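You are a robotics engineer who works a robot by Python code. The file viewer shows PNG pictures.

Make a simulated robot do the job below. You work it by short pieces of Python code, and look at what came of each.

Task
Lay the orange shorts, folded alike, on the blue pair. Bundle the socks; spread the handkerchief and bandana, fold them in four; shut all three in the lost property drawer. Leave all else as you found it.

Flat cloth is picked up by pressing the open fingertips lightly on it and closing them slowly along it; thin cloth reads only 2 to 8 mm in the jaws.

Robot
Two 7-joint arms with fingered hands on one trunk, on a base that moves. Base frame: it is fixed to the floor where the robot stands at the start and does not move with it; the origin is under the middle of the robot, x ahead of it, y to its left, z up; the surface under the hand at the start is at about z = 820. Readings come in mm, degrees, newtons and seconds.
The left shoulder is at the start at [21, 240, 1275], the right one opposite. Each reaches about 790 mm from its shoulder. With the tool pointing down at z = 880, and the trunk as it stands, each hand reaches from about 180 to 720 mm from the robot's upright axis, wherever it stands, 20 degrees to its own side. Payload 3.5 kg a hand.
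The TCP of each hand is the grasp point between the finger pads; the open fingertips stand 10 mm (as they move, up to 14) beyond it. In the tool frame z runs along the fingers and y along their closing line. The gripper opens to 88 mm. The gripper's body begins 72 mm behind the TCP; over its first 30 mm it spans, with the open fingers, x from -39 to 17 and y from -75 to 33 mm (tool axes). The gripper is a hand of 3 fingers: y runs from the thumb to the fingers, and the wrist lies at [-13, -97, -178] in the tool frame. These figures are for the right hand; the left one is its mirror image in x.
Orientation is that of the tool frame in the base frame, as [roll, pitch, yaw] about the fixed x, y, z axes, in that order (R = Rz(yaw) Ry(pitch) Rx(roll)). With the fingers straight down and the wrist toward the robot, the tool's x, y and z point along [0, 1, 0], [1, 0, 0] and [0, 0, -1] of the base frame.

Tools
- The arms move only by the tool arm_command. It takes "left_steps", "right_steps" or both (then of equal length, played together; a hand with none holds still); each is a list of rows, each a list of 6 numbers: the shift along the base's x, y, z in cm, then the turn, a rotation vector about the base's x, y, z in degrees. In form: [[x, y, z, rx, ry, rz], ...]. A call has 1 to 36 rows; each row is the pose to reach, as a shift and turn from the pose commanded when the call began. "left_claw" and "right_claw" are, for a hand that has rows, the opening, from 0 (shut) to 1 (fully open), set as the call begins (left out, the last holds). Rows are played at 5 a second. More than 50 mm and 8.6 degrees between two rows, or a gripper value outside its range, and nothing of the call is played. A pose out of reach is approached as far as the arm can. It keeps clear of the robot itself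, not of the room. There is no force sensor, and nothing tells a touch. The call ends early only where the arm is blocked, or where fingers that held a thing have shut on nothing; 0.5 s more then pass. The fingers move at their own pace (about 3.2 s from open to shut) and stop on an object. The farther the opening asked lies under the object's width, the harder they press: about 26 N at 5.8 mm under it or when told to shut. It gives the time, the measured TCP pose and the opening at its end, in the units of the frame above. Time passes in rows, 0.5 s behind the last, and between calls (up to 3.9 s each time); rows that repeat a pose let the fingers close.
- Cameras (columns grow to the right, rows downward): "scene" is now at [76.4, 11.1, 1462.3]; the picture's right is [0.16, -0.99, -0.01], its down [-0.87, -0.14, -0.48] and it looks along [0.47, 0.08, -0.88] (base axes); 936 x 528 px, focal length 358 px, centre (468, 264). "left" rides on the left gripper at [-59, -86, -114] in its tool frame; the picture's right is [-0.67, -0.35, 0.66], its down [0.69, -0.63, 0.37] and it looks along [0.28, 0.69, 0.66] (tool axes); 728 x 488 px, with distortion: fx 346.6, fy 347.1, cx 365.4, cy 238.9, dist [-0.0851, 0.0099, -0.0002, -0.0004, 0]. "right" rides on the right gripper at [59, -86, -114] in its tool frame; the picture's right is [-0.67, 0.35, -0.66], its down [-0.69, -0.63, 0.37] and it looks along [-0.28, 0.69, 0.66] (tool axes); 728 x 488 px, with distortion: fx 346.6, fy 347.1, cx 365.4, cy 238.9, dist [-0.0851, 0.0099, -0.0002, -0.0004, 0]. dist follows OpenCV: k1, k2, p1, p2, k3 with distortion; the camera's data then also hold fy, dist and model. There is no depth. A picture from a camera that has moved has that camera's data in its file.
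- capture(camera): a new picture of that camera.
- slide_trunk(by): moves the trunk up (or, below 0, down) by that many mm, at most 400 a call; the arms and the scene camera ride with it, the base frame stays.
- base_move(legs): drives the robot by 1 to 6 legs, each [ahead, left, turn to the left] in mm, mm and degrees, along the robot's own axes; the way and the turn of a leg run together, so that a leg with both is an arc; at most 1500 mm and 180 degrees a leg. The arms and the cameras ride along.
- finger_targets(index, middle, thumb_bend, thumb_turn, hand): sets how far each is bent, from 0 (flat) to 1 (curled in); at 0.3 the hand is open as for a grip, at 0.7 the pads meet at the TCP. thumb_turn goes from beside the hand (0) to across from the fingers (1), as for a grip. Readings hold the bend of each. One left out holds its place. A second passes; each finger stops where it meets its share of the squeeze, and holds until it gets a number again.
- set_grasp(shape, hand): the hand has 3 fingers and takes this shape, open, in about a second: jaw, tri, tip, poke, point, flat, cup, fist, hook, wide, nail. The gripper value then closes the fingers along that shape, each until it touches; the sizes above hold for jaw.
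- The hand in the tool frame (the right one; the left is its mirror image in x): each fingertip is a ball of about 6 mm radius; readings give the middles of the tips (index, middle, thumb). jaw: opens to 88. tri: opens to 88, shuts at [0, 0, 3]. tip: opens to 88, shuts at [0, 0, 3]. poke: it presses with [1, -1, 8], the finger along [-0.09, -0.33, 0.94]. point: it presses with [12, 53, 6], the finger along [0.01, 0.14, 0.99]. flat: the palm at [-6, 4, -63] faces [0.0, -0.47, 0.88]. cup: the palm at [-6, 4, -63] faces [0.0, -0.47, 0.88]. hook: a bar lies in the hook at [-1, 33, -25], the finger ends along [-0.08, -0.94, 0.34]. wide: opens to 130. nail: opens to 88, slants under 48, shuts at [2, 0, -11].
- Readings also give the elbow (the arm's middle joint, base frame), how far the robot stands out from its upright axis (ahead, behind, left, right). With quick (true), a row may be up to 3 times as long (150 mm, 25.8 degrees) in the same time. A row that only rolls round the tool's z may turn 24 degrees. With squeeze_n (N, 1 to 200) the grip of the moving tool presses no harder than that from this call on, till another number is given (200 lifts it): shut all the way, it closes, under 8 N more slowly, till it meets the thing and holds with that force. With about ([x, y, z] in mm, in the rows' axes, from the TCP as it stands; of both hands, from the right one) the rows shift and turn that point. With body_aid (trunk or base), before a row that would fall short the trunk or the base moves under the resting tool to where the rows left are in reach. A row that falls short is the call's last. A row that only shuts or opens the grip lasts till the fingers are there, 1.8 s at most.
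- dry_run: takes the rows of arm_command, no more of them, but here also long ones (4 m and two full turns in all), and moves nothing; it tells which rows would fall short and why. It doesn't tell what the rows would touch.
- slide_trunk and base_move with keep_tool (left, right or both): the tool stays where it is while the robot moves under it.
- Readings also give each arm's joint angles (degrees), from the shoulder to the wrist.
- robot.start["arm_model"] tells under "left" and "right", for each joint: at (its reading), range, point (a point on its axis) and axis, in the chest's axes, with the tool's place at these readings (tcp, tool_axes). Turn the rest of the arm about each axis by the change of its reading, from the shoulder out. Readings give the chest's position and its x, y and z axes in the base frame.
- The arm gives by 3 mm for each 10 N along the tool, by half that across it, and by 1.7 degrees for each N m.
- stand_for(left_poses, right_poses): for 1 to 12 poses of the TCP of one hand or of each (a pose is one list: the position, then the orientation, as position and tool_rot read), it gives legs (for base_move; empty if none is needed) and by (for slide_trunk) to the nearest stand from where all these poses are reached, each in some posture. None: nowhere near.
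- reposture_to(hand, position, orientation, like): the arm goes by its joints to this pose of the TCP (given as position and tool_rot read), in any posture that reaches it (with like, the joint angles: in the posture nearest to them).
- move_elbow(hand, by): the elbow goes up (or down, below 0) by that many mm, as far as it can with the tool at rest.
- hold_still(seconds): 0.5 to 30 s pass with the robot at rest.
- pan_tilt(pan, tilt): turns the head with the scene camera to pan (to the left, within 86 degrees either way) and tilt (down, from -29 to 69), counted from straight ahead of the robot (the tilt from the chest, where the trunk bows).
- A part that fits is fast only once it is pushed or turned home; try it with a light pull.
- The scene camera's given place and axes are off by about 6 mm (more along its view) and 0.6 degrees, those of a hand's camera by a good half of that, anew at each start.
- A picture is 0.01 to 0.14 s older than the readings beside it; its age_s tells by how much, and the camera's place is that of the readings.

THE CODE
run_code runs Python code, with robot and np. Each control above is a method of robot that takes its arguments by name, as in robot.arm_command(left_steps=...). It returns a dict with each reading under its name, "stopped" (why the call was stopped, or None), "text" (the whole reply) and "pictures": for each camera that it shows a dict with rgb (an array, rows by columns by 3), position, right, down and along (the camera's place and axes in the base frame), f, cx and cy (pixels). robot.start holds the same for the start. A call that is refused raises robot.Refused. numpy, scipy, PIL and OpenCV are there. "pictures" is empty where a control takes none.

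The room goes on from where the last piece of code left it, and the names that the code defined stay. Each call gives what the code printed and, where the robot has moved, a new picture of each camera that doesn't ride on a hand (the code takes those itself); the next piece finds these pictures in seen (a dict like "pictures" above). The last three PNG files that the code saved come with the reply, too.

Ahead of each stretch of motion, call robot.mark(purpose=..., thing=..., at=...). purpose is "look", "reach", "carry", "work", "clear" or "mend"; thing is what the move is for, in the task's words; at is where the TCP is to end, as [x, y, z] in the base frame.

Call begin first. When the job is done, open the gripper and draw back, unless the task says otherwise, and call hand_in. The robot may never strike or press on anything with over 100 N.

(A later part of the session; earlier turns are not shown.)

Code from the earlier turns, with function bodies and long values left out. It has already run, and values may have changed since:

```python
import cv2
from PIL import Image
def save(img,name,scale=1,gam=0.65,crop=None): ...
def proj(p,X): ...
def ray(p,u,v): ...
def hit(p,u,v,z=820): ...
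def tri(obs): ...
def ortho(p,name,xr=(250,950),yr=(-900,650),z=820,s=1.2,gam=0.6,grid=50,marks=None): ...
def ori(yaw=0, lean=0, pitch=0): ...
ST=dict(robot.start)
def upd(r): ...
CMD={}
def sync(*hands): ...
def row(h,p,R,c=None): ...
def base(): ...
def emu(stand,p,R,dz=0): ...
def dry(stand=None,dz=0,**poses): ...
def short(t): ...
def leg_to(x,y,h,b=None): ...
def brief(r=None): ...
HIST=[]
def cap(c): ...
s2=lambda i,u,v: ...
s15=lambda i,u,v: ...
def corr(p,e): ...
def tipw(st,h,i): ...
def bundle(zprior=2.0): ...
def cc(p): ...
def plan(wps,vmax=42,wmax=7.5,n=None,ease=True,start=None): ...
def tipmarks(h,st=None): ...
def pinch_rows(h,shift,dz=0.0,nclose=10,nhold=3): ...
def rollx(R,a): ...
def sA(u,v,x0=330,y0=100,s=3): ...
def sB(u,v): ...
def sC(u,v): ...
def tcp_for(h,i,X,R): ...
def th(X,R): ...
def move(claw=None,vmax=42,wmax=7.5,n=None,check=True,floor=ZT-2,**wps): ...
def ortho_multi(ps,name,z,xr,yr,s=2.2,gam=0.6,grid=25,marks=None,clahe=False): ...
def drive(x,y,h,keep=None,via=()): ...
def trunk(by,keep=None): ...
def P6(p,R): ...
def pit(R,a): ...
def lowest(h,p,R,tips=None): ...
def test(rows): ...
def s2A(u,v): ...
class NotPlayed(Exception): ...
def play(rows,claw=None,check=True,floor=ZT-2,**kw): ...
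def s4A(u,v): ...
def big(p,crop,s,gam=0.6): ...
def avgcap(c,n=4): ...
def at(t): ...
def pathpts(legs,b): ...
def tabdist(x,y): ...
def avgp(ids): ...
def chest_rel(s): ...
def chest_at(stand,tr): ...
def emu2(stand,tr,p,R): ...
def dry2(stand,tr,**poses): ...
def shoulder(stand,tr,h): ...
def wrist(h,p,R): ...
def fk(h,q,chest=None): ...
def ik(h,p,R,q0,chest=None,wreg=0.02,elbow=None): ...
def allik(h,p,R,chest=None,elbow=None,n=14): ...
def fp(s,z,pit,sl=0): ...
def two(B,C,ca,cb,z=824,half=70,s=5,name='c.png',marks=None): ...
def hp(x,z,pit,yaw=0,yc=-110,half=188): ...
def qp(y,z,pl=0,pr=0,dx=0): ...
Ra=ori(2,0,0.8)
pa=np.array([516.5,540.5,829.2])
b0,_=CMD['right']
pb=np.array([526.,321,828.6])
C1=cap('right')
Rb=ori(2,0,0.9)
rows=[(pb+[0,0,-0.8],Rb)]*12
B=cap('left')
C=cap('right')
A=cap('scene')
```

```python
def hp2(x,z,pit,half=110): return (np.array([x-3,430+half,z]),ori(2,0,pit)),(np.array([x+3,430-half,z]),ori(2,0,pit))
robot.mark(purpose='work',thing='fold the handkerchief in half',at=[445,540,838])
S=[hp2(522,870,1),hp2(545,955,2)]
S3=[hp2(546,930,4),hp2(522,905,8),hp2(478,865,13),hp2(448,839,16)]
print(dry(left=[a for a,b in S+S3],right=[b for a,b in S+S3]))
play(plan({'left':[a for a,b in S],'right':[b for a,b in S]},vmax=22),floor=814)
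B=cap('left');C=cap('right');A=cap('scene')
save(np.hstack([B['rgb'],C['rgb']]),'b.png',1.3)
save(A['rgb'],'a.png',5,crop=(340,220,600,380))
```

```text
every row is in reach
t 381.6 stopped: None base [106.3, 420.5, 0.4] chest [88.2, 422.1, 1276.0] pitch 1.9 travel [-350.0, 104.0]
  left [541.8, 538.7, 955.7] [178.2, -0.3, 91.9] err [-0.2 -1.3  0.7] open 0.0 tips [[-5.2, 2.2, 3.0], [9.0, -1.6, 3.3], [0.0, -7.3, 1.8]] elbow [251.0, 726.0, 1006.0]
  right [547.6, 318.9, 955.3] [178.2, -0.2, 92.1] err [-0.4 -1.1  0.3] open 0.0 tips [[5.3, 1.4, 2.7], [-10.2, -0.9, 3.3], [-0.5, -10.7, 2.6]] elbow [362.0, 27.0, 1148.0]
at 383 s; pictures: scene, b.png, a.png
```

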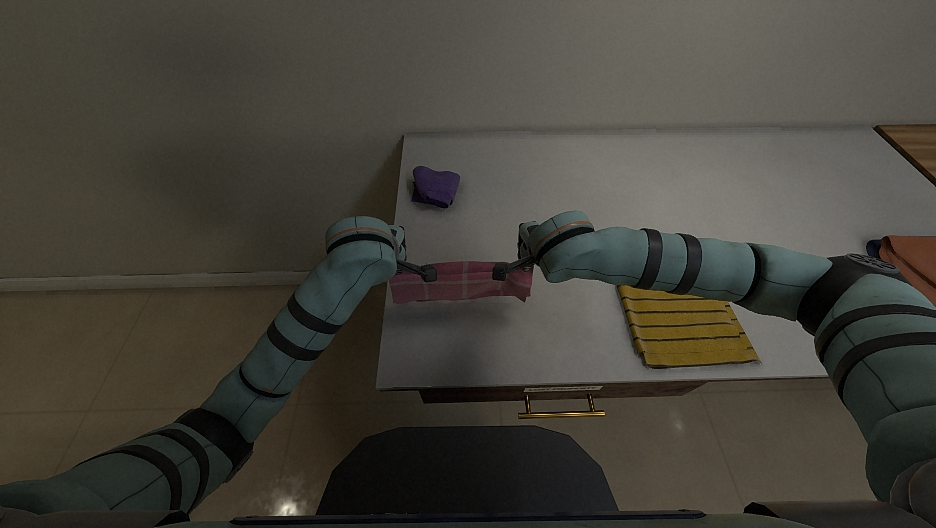

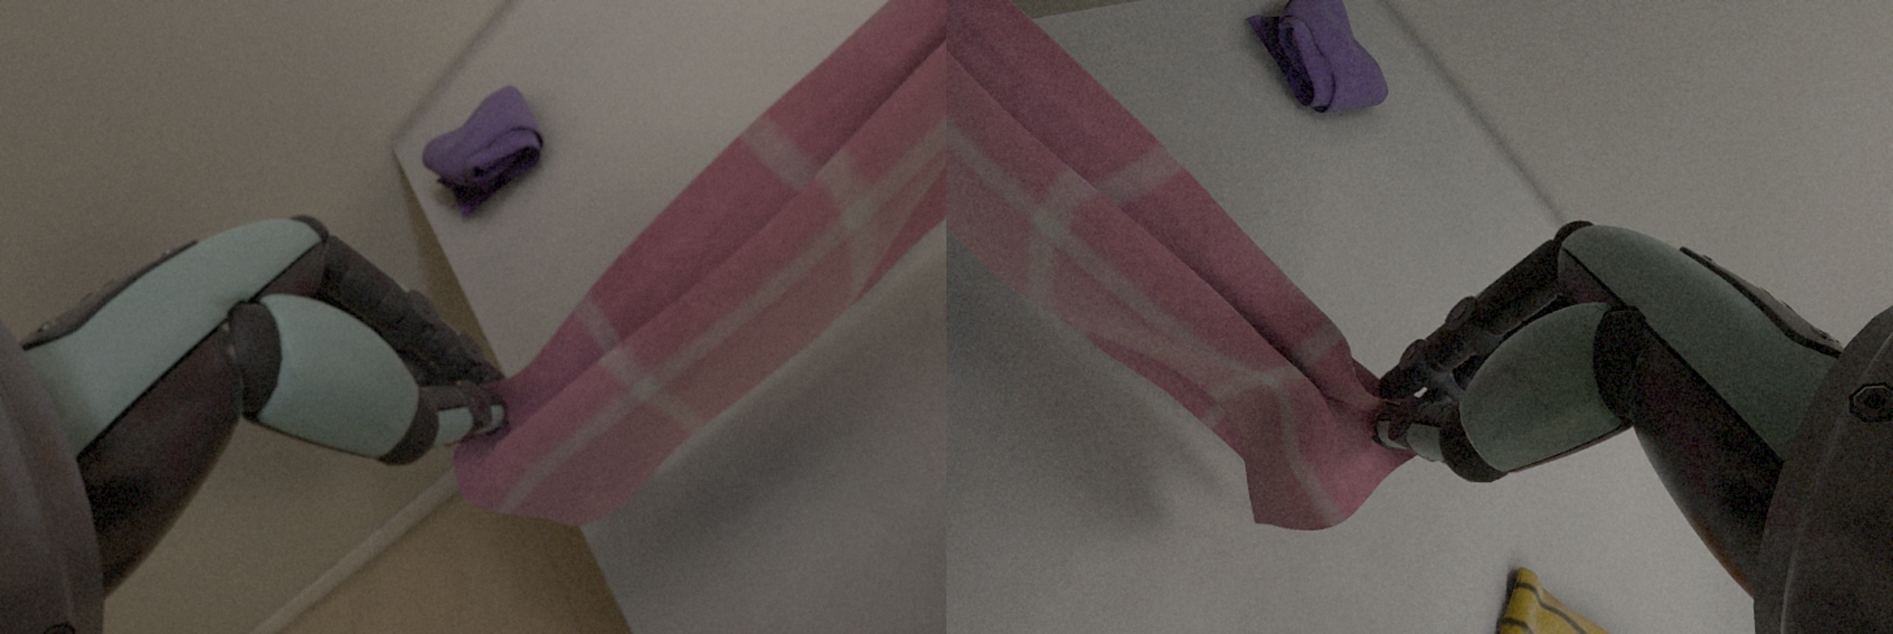

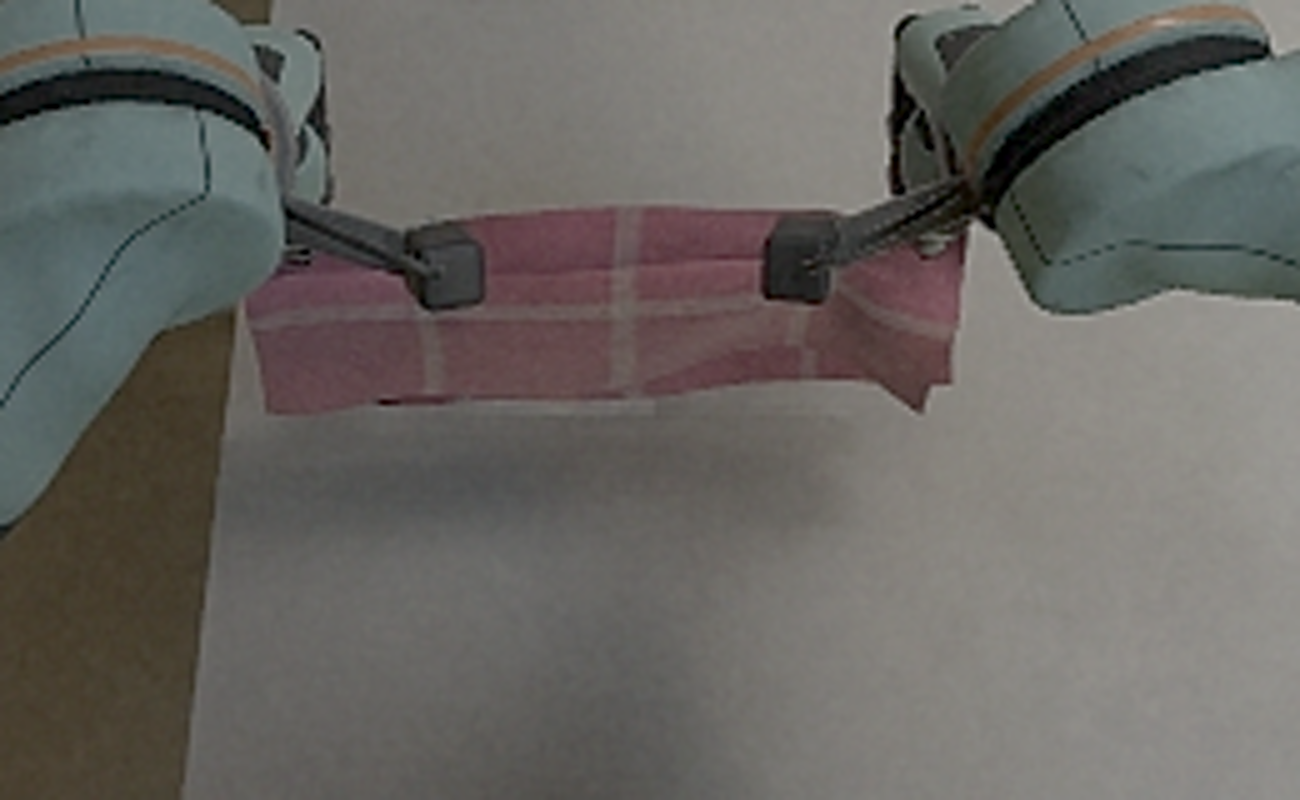

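```python
S3=[hp2(560,942,3),hp2(548,922,5),hp2(508,897,9),hp2(468,864,14),hp2(444,839,17)]
play(plan({'left':[a for a,b in S3],'right':[b for a,b in S3]},vmax=16))
B=cap('left');C=cap('right');A=cap('scene')
save(np.hstack([B['rgb'],C['rgb']]),'b.png',1.3)
ortho_multi([A,B,C],'c.png',823,(360,620),(270,590),s=2.0,gam=0.55)
```

```text
t 386.8 stopped: None base [106.3, 420.5, 0.4] chest [86.6, 422.4, 1276.1] pitch 1.8 travel [-350.0, 104.0]
  left [441.3, 539.2, 839.5] [163.1, 0.1, 92.0] err [ 0.3 -0.8  0.5] open 0.0 tips [[-5.2, 2.2, 3.0], [8.5, -2.4, 3.4], [0.7, -7.8, 3.0]] elbow [136.0, 785.0, 1000.0]
  right [447.2, 319.5, 838.9] [163.3, 0.2, 92.0] err [ 0.2 -0.5 -0.1] open 0.0 tips [[5.3, 1.4, 2.7], [-10.2, -0.9, 3.3], [-0.8, -11.4, 2.0]] elbow [278.0, 27.0, 1062.0]
at 387 s; pictures: scene, b.png, c.png
```

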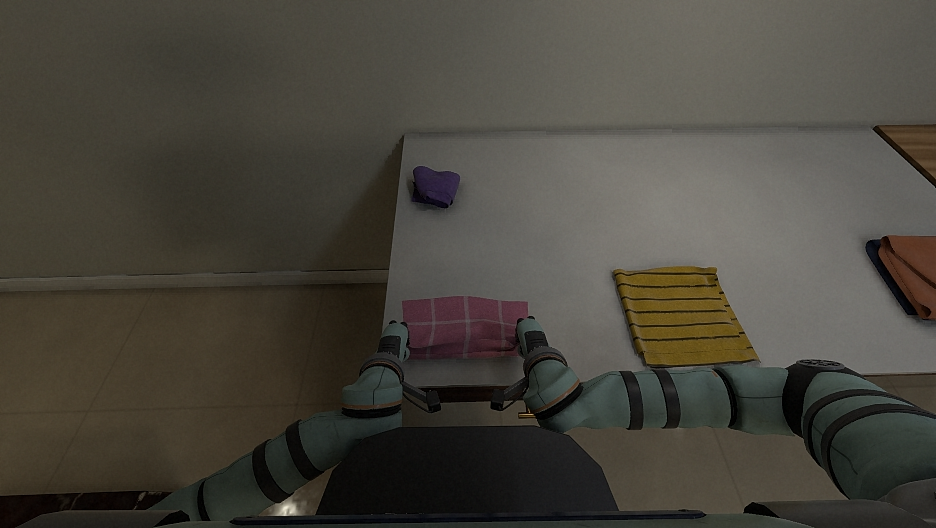

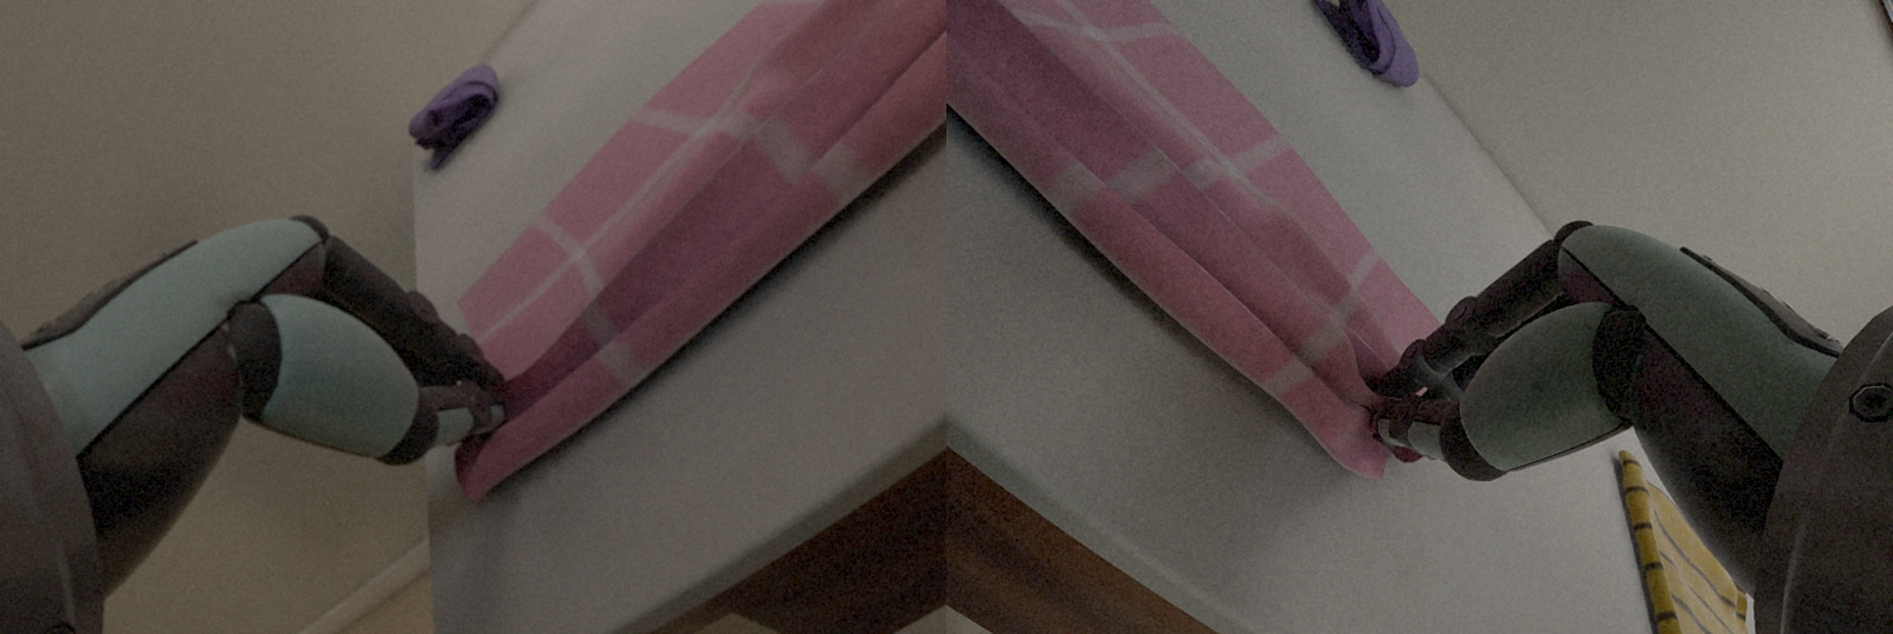

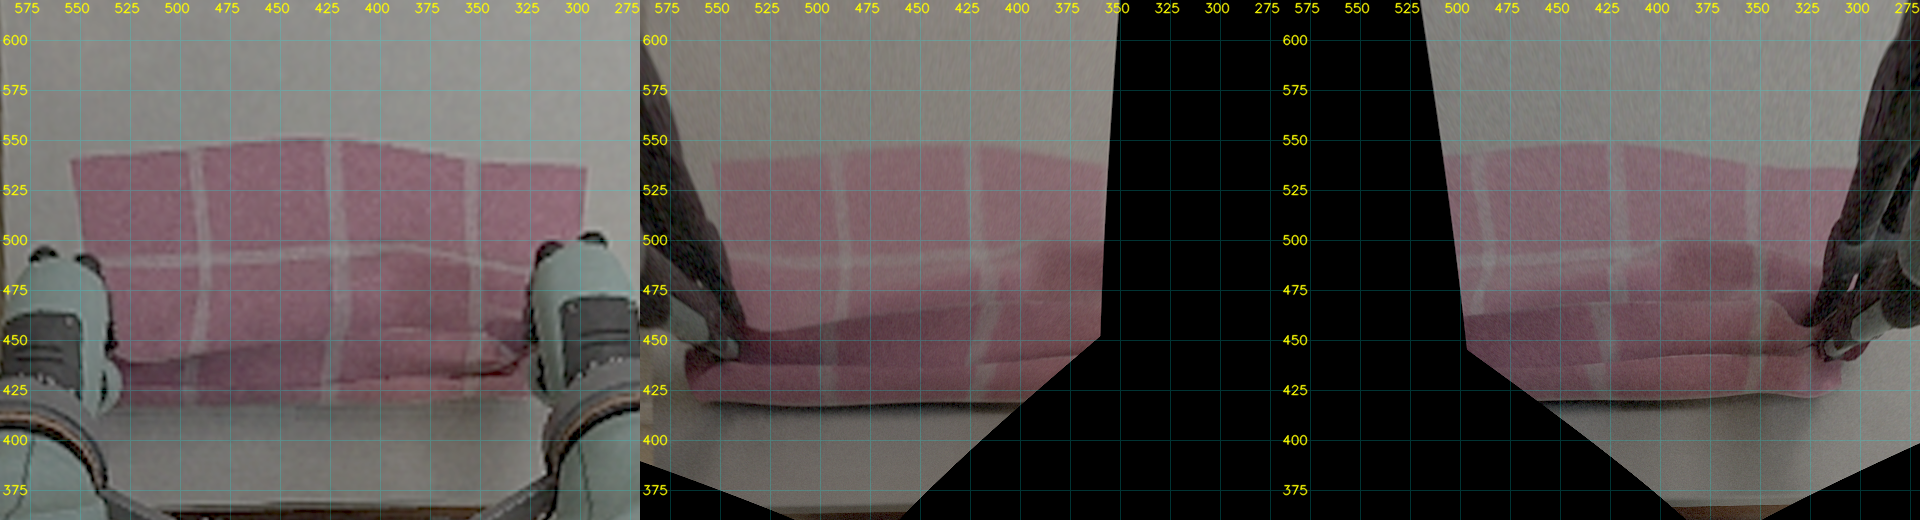

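```python
bx=base()
S4=[hp2(446,858,35),hp2(444,860,55),hp2(441,852,64)]
print(dry((0,420,0.4),left=[a for a,b in S4],right=[b for a,b in S4]))
robot.mark(purpose='mend',thing='handkerchief, even out the two halves',at=[440,540,852])
drive(0,420,0.4,keep='both')
rows=plan({'left':[a for a,b in S4],'right':[b for a,b in S4]},vmax=12,wmax=5.5)
play(rows)
B=cap('left');C=cap('right');A=avgcap('scene',3)
save(np.hstack([B['rgb'],C['rgb']]),'b.png',1.3)
ortho_multi([A],'c.png',823,(360,620),(270,590),s=4.0,gam=0.55)
```

```text
every row is in reach
t 389.7 stopped: None base [2.2, 425.7, -0.0] chest [-18.6, 422.2, 1275.7] pitch 1.8 travel [-350.0, 104.0]
  left [442.3, 538.5, 839.6] [163.1, 0.0, 92.0] err [0. 0. 0.] open 0.0 tips [[-5.2, 2.2, 3.0], [8.5, -2.4, 3.4], [0.7, -7.8, 3.0]] elbow [115.0, 768.0, 1007.0]
  right [448.3, 318.3, 839.1] [162.9, 0.1, 91.9] err [0. 0. 0.] open 0.0 tips [[5.3, 1.4, 2.7], [-10.2, -0.9, 3.3], [0.5, -10.4, 2.0]] elbow [226.0, 47.0, 1090.0]
t 392.0 stopped: None base [2.4, 425.7, -0.0] chest [-18.1, 422.2, 1275.5] pitch 1.8 travel [-350.0, 104.0]
  left [438.5, 539.3, 851.9] [116.0, 0.1, 91.7] err [ 0.5 -0.7 -0.1] open 0.0 tips [[-5.2, 1.3, 3.3], [8.5, -2.4, 3.4], [0.7, -7.8, 3.0]] elbow [82.0, 741.0, 989.0]
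  right [444.1, 320.5, 852.3] [115.9, 0.2, 92.1] err [0.1 0.5 0.3] open 0.0 tips [[5.3, 1.4, 2.7], [-10.2, -0.9, 3.3], [-0.1, -11.0, 2.5]] elbow [169.0, 90.0, 1026.0]
at 392 s; pictures: scene, b.png, c.png
```

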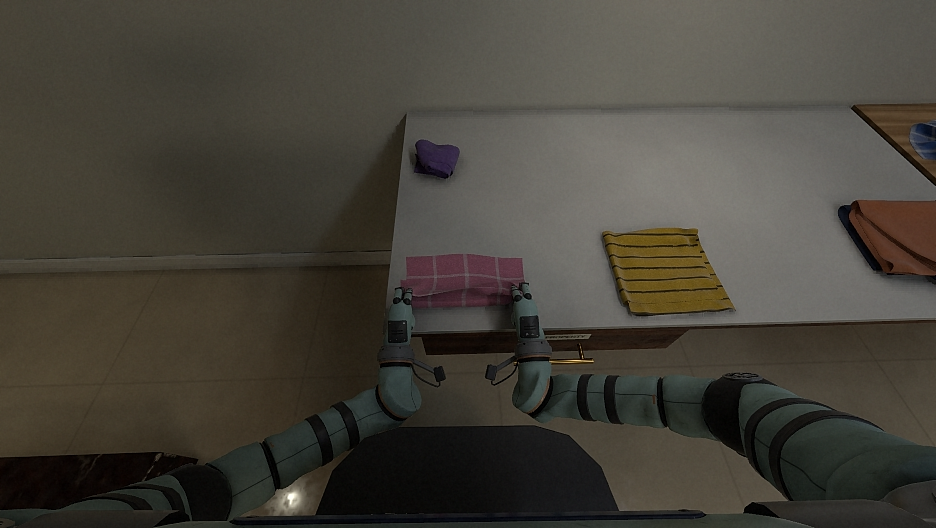

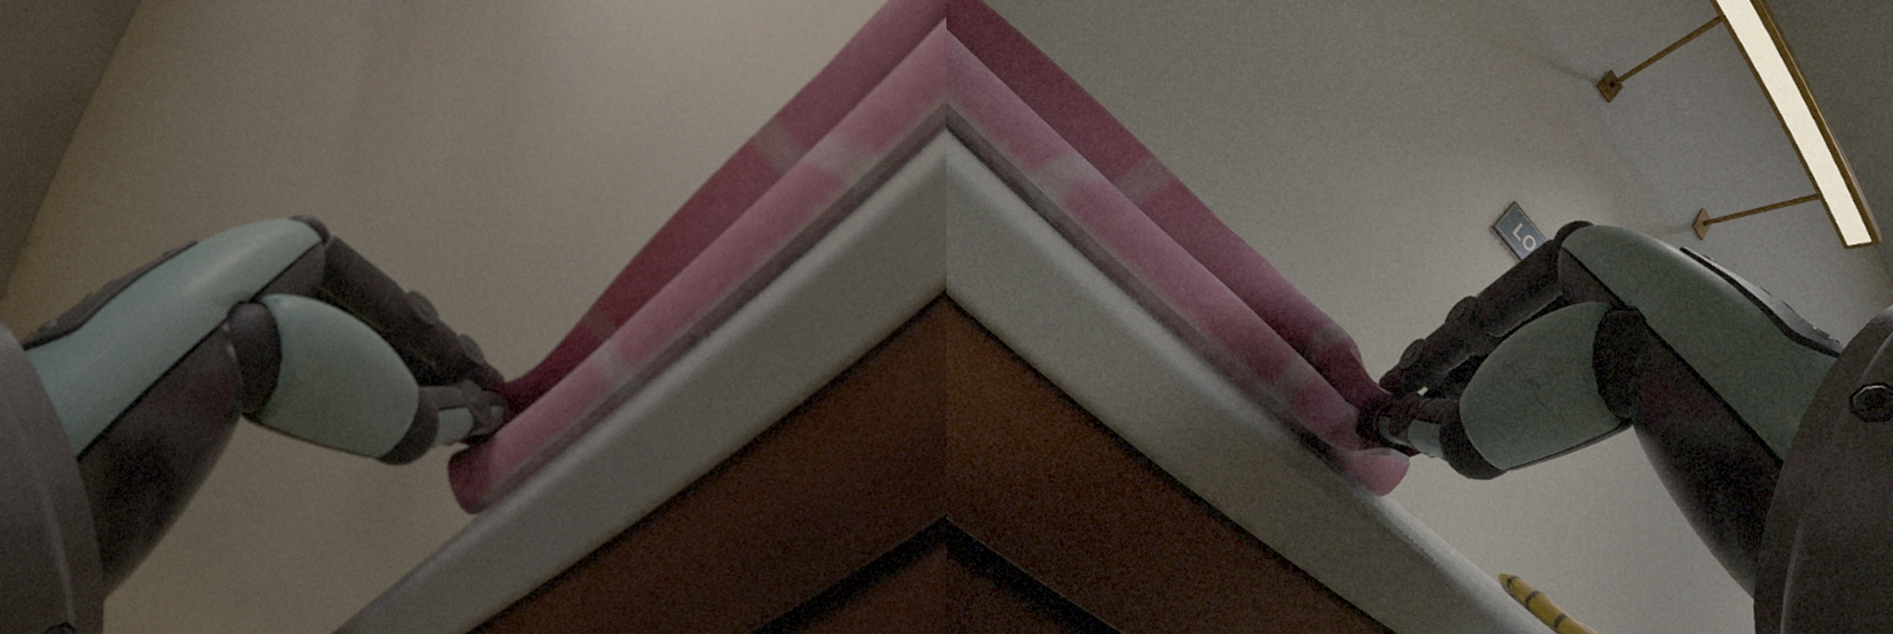

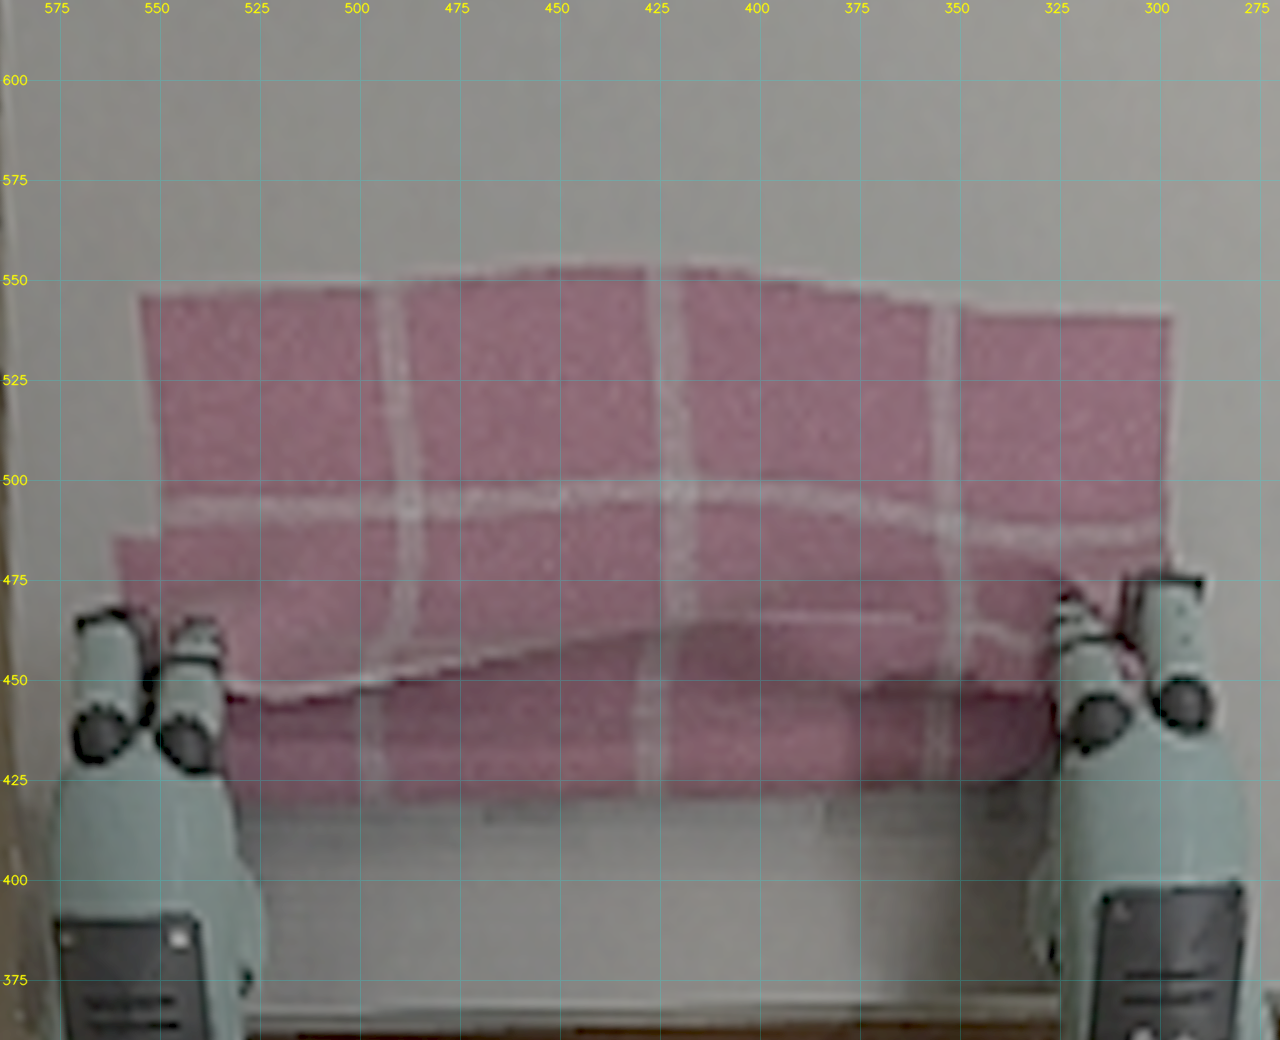

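```python
pS=avgcap('scene',4); pL=avgcap('left',3); pR=avgcap('right',3)
save(pS['rgb'] if isinstance(pS,dict) else pS,'s.png',1.5)
save(pL['rgb'],'l.png',1.5)
save(pR['rgb'],'r.png',1.5)
```

```text
at 392 s; pictures: s.png, l.png, r.png
```

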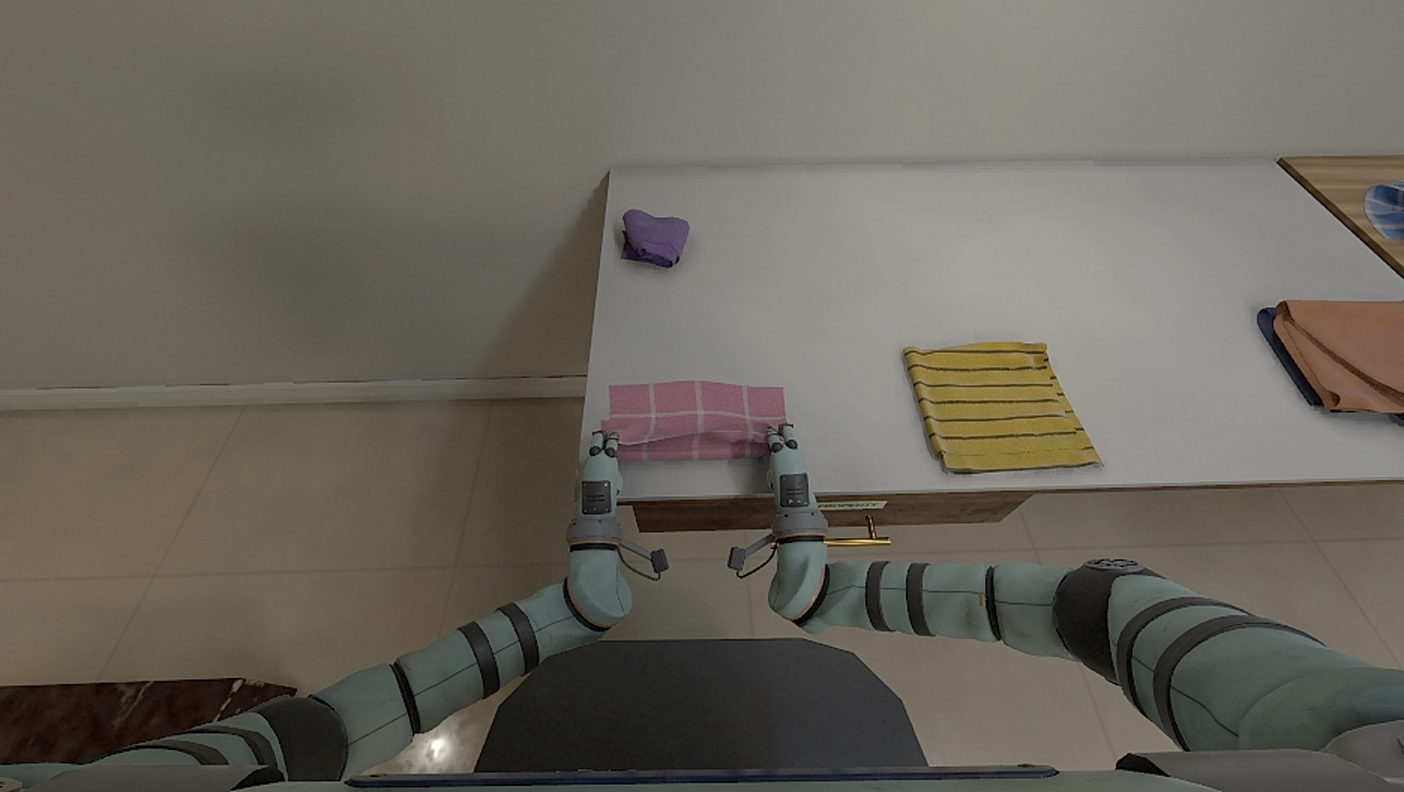

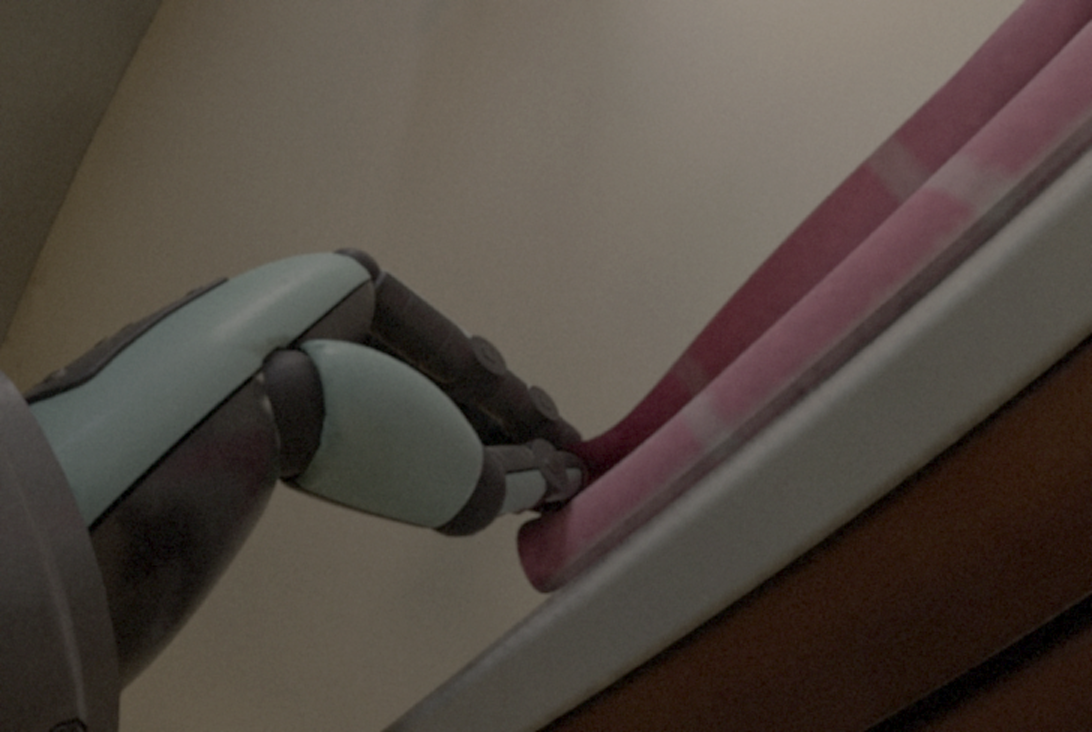

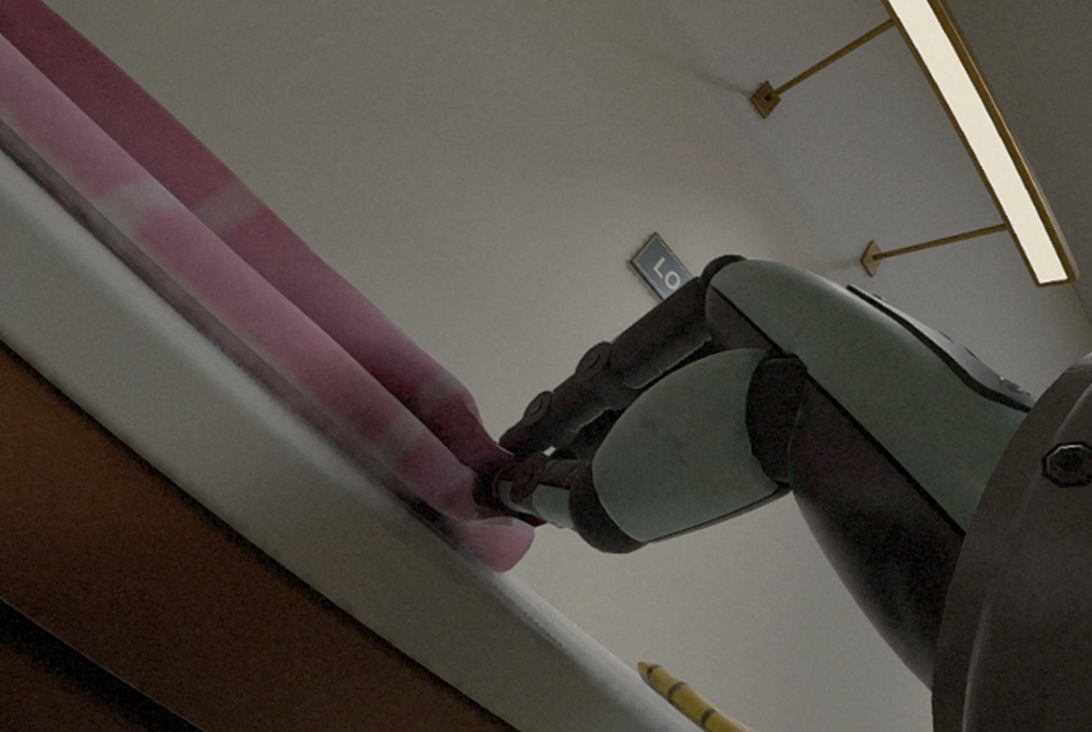

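```python
ortho_multi([pS],'o.png',826,(380,620),(260,600),s=3.2,gam=0.7)
save(pS['rgb'],'s.png',6,0.65,crop=(380,235,545,330))
print(len(HIST))
for p in HIST[-60:]:
    st=p['st']; print(p['id'],p['cam'],st['time_s'],st['left_position'],st['left_tool_rot'])
```

```text
316
256 right 324.5 [567.0, 82.8, 852.3] [180.0, -0.2, 97.8]
257 left 328.2 [559.5, 77.9, 831.3] [179.9, -0.2, 97.9]
258 right 328.2 [559.5, 77.9, 831.3] [179.9, -0.2, 97.9]
259 left 331.7 [427.1, 78.1, 1033.6] [-165.8, -0.2, 90.1]
260 right 331.7 [427.1, 78.1, 1033.6] [-165.8, -0.2, 90.1]
261 scene 331.7 [427.1, 78.1, 1033.6] [-165.8, -0.2, 90.1]
262 left 335.4 [592.4, 78.0, 836.7] [-179.6, -0.3, 89.9]
263 right 335.4 [592.4, 78.0, 836.7] [-179.6, -0.3, 89.9]
264 scene 335.4 [592.4, 78.0, 836.7] [-179.6, -0.3, 89.9]
265 left 340.2 [600.6, -100.5, 878.6] [-180.0, -4.1, -1.0]
266 right 340.2 [600.6, -100.5, 878.6] [-180.0, -4.1, -1.0]
267 scene 340.2 [600.6, -100.5, 878.6] [-180.0, -4.1, -1.0]
268 left 346.1 [600.6, -107.6, 831.0] [179.8, -2.1, -0.9]
269 right 346.1 [600.6, -107.6, 831.0] [179.8, -2.1, -0.9]
270 scene 346.1 [600.6, -107.6, 831.0] [179.8, -2.1, -0.9]
271 left 348.5 [600.7, -109.9, 1035.0] [176.1, -2.1, -0.9]
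272 right 348.5 [600.7, -109.9, 1035.0] [176.1, -2.1, -0.9]
273 scene 348.5 [600.7, -109.9, 1035.0] [176.1, -2.1, -0.9]
274 left 354.0 [590.7, 82.8, 840.6] [164.2, -2.0, -0.6]
275 right 354.0 [590.7, 82.8, 840.6] [164.2, -2.0, -0.6]
276 scene 354.0 [590.7, 82.8, 840.6] [164.2, -2.0, -0.6]
277 left 360.5 [506.9, -11.6, 924.4] [-179.9, 0.0, 90.1]
278 right 360.5 [506.9, -11.6, 924.4] [-179.9, 0.0, 90.1]
279 scene 360.5 [506.9, -11.6, 924.4] [-179.9, 0.0, 90.1]
280 left 364.2 [508.2, 554.4, 923.8] [-179.9, 0.1, 90.7]
281 right 364.2 [508.2, 554.4, 923.8] [-179.9, 0.1, 90.7]
282 scene 364.2 [508.2, 554.4, 923.8] [-179.9, 0.1, 90.7]
283 scene 364.2 [508.2, 554.4, 923.8] [-179.9, 0.1, 90.7]
284 scene 364.2 [508.2, 554.4, 923.8] [-179.9, 0.1, 90.7]
285 scene 364.2 [508.2, 554.4, 923.8] [-179.9, 0.1, 90.7]
286 scene 364.2 [508.2, 554.4, 923.8] [-179.9, 0.1, 90.7]
287 left 370.8 [517.7, 539.4, 831.0] [179.3, 0.0, 91.7]
288 right 370.8 [517.7, 539.4, 831.0] [179.3, 0.0, 91.7]
289 scene 370.8 [517.7, 539.4, 831.0] [179.3, 0.0, 91.7]
290 right 375.8 [517.8, 539.4, 831.0] [179.3, 0.0, 91.7]
291 right 377.0 [518.1, 539.3, 831.0] [179.3, 0.0, 91.7]
292 left 379.6 [518.0, 539.3, 831.0] [179.3, 0.0, 91.7]
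293 right 379.6 [518.0, 539.3, 831.0] [179.3, 0.0, 91.7]
294 scene 379.6 [518.0, 539.3, 831.0] [179.3, 0.0, 91.7]
295 left 381.6 [541.8, 538.7, 955.7] [178.2, -0.3, 91.9]
296 right 381.6 [541.8, 538.7, 955.7] [178.2, -0.3, 91.9]
297 scene 381.6 [541.8, 538.7, 955.7] [178.2, -0.3, 91.9]
298 left 386.8 [441.3, 539.2, 839.5] [163.1, 0.1, 92.0]
299 right 386.8 [441.3, 539.2, 839.5] [163.1, 0.1, 92.0]
300 scene 386.8 [441.3, 539.2, 839.5] [163.1, 0.1, 92.0]
301 left 392.0 [438.5, 539.3, 851.9] [116.0, 0.1, 91.7]
302 right 392.0 [438.5, 539.3, 851.9] [116.0, 0.1, 91.7]
303 scene 392.0 [438.5, 539.3, 851.9] [116.0, 0.1, 91.7]
304 scene 392.0 [438.5, 539.3, 851.9] [116.0, 0.1, 91.7]
305 scene 392.0 [438.5, 539.3, 851.9] [116.0, 0.1, 91.7]
306 scene 392.0 [438.5, 539.3, 851.9] [116.0, 0.1, 91.7]
307 scene 392.0 [438.5, 539.3, 851.9] [116.0, 0.1, 91.7]
308 scene 392.0 [438.5, 539.3, 851.9] [116.0, 0.1, 91.7]
309 scene 392.0 [438.5, 539.3, 851.9] [116.0, 0.1, 91.7]
310 left 392.0 [438.5, 539.3, 851.9] [116.0, 0.1, 91.7]
311 left 392.0 [438.5, 539.3, 851.9] [116.0, 0.1, 91.7]
312 left 392.0 [438.5, 539.3, 851.9] [116.0, 0.1, 91.7]
313 right 392.0 [438.5, 539.3, 851.9] [116.0, 0.1, 91.7]
314 right 392.0 [438.5, 539.3, 851.9] [116.0, 0.1, 91.7]
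315 right 392.0 [438.5, 539.3, 851.9] [116.0, 0.1, 91.7]
at 392 s; pictures: o.png, s.png
```

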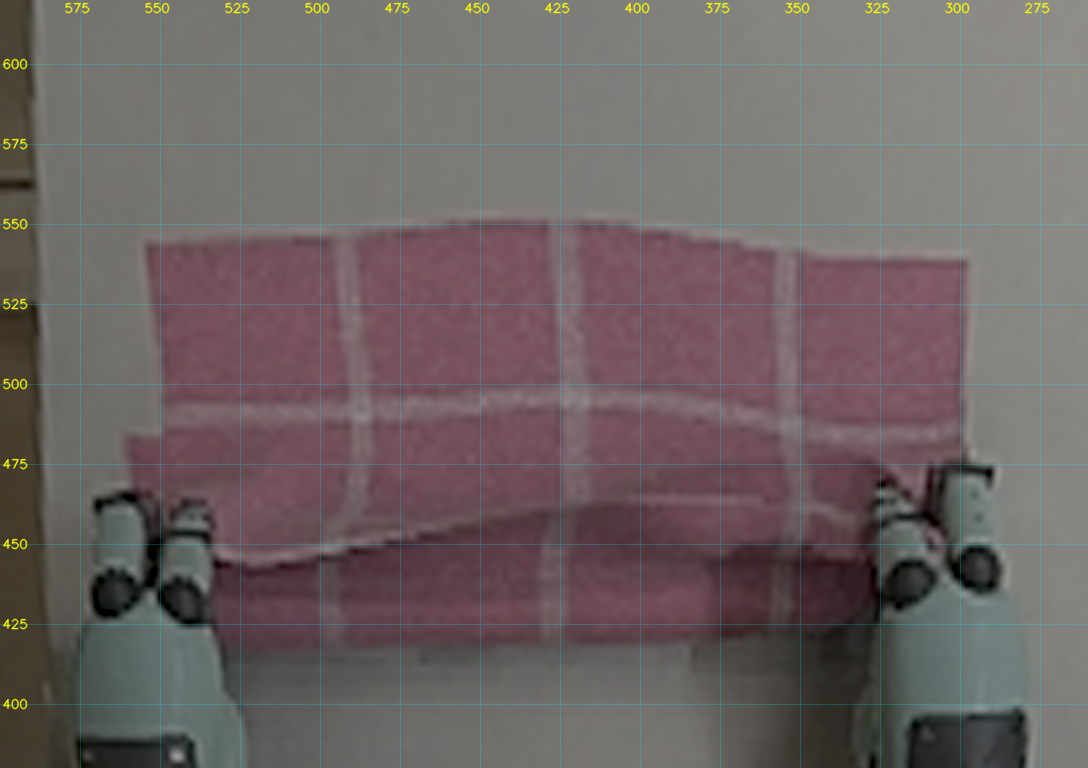

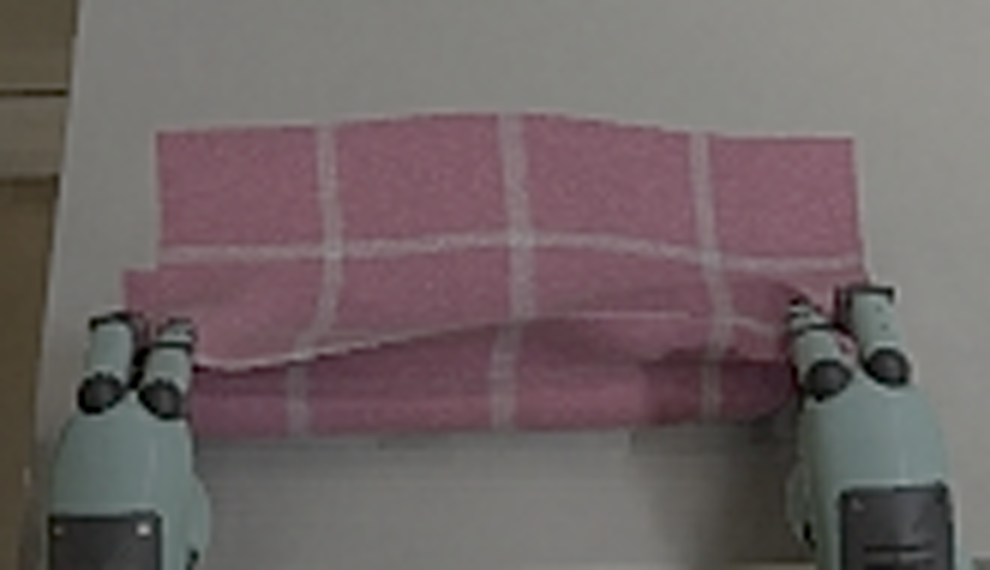

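```python
def sheet(ids,name,sc=0.9,gam=0.6):
    ims=[]
    for i in ids:
        a=HIST[i]['rgb']; a=(255*(a/255.)**gam).astype(np.uint8); ims.append(cv2.resize(a,None,fx=sc,fy=sc))
    h=max(i.shape[0] for i in ims)
    Image.fromarray(np.hstack([np.pad(i,((0,h-i.shape[0]),(0,0),(0,0))) for i in ims])).save(name)
sheet([295,296],'a.png',1.0); sheet([298,299],'b.png',1.0)
ortho_multi([HIST[286],HIST[294],HIST[297]],'c.png',823,(360,700),(270,600),s=1.6,gam=0.7)
```

```text
at 392 s; pictures: a.png, b.png, c.png
```

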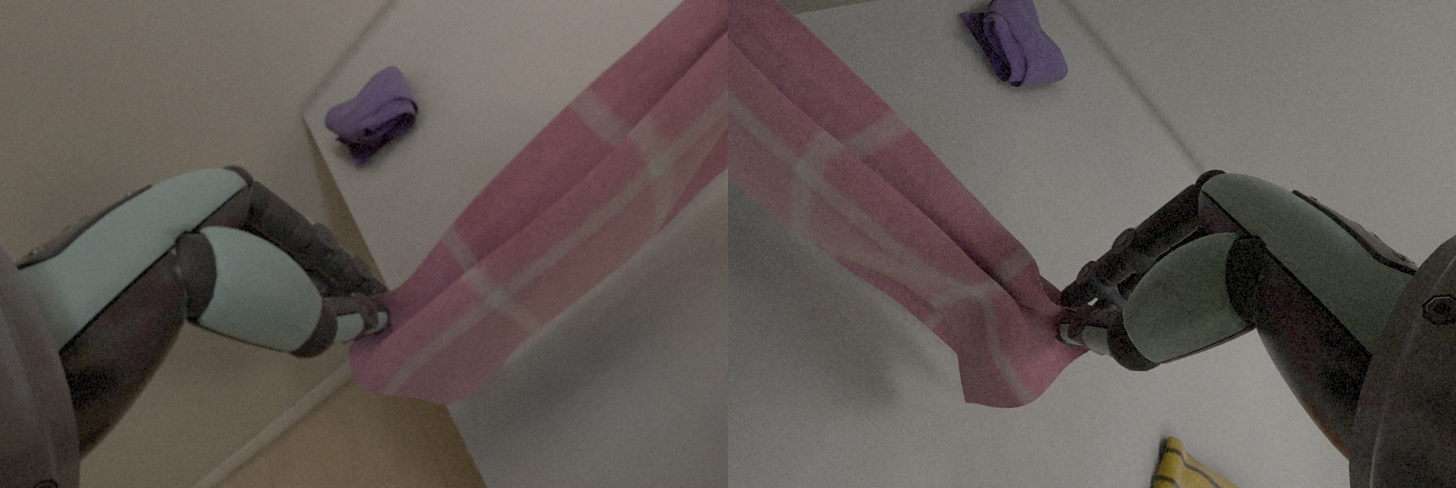

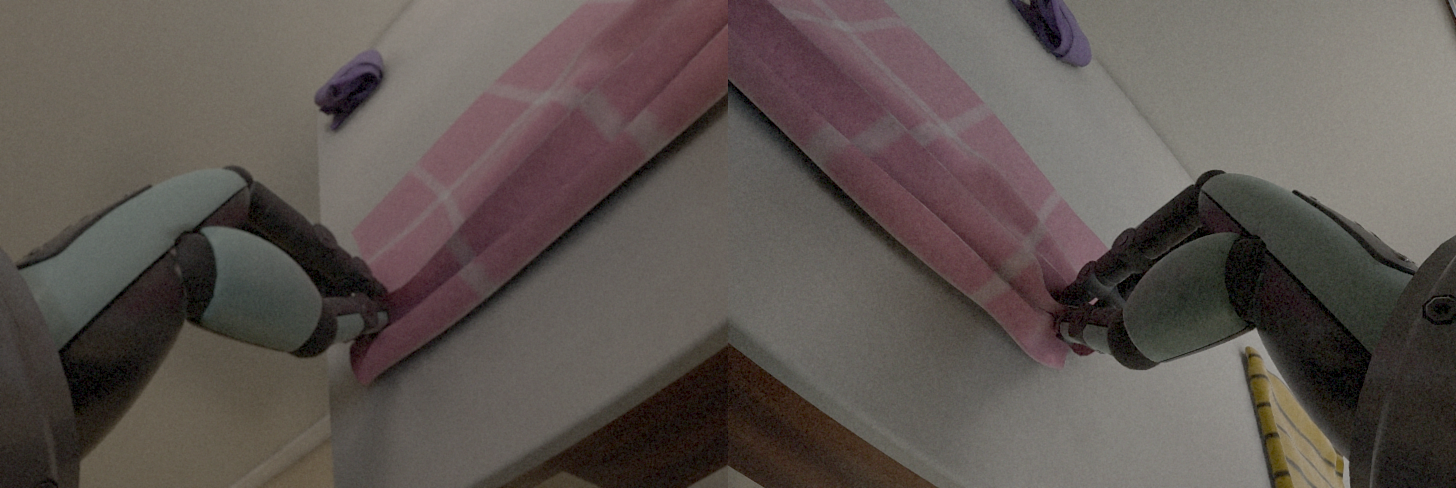

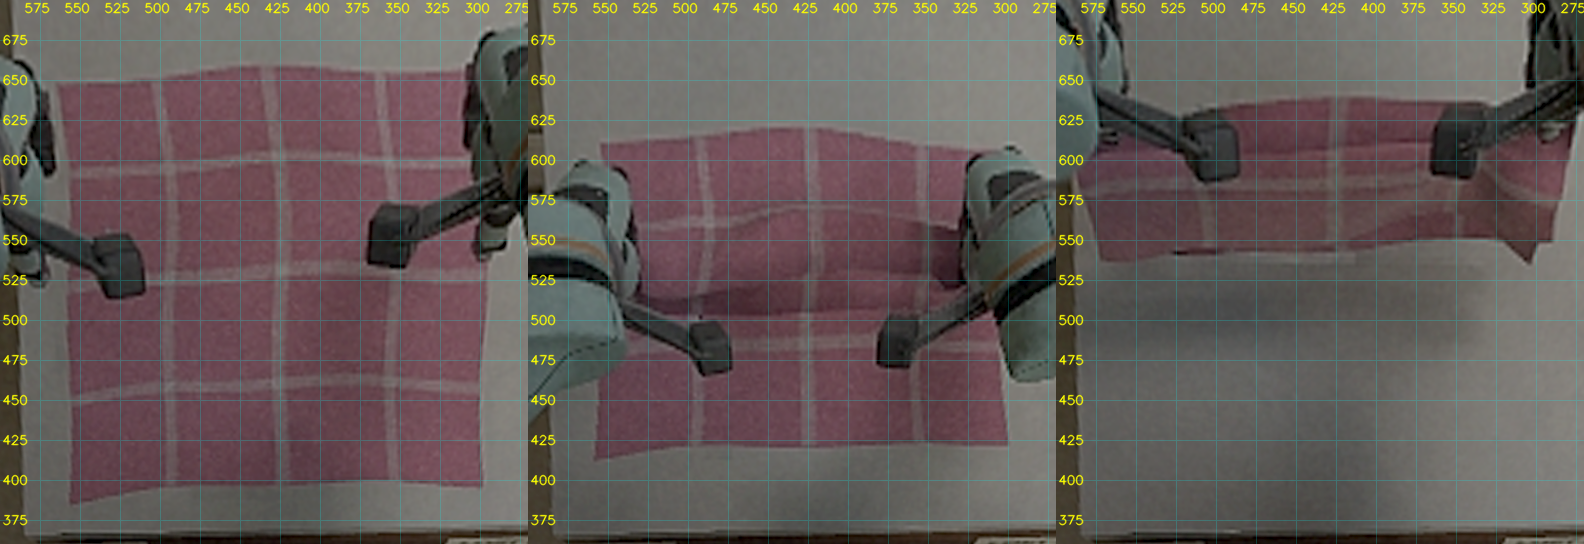

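```python
W=[hp2(462,895,67),hp2(505,948,72)]
print(dry(left=[w[0] for w in W]+[hp2(470,895,72)[0],hp2(428,852,72)[0]],right=[w[1] for w in W]+[hp2(470,895,72)[1],hp2(428,852,72)[1]]))
robot.mark(purpose='mend',thing='handkerchief, let the halves hang straight',at=[505,430,948])
r=move(left=[w[0] for w in W],right=[w[1] for w in W],vmax=24)
pS=avgcap('scene',3); pL=avgcap('left',2); pR=avgcap('right',2)
save(pS['rgb'],'s.png',6,0.65,crop=(370,190,555,320))
sheet([pL['id'],pR['id']],'a.png',1.0)
```

```text
every row is in reach
t 393.8 stopped: None base [2.4, 425.7, -0.0] chest [-17.5, 422.3, 1275.7] pitch 1.8 travel [-350.0, 104.0]
  left [502.9, 540.0, 948.3] [107.9, 0.1, 91.8] err [0.9 0.  0.3] open 0.0 tips [[-5.2, 1.3, 3.3], [8.5, -2.4, 3.4], [0.7, -7.8, 3.0]] elbow [126.0, 754.0, 1006.0]
  right [508.9, 320.5, 948.6] [107.9, 0.1, 92.1] err [0.9 0.5 0.6] open 0.0 tips [[5.3, 1.4, 2.7], [-10.2, -0.9, 3.3], [-0.1, -11.0, 2.5]] elbow [212.0, 74.0, 1061.0]
at 395 s; pictures: scene, s.png, a.png
```

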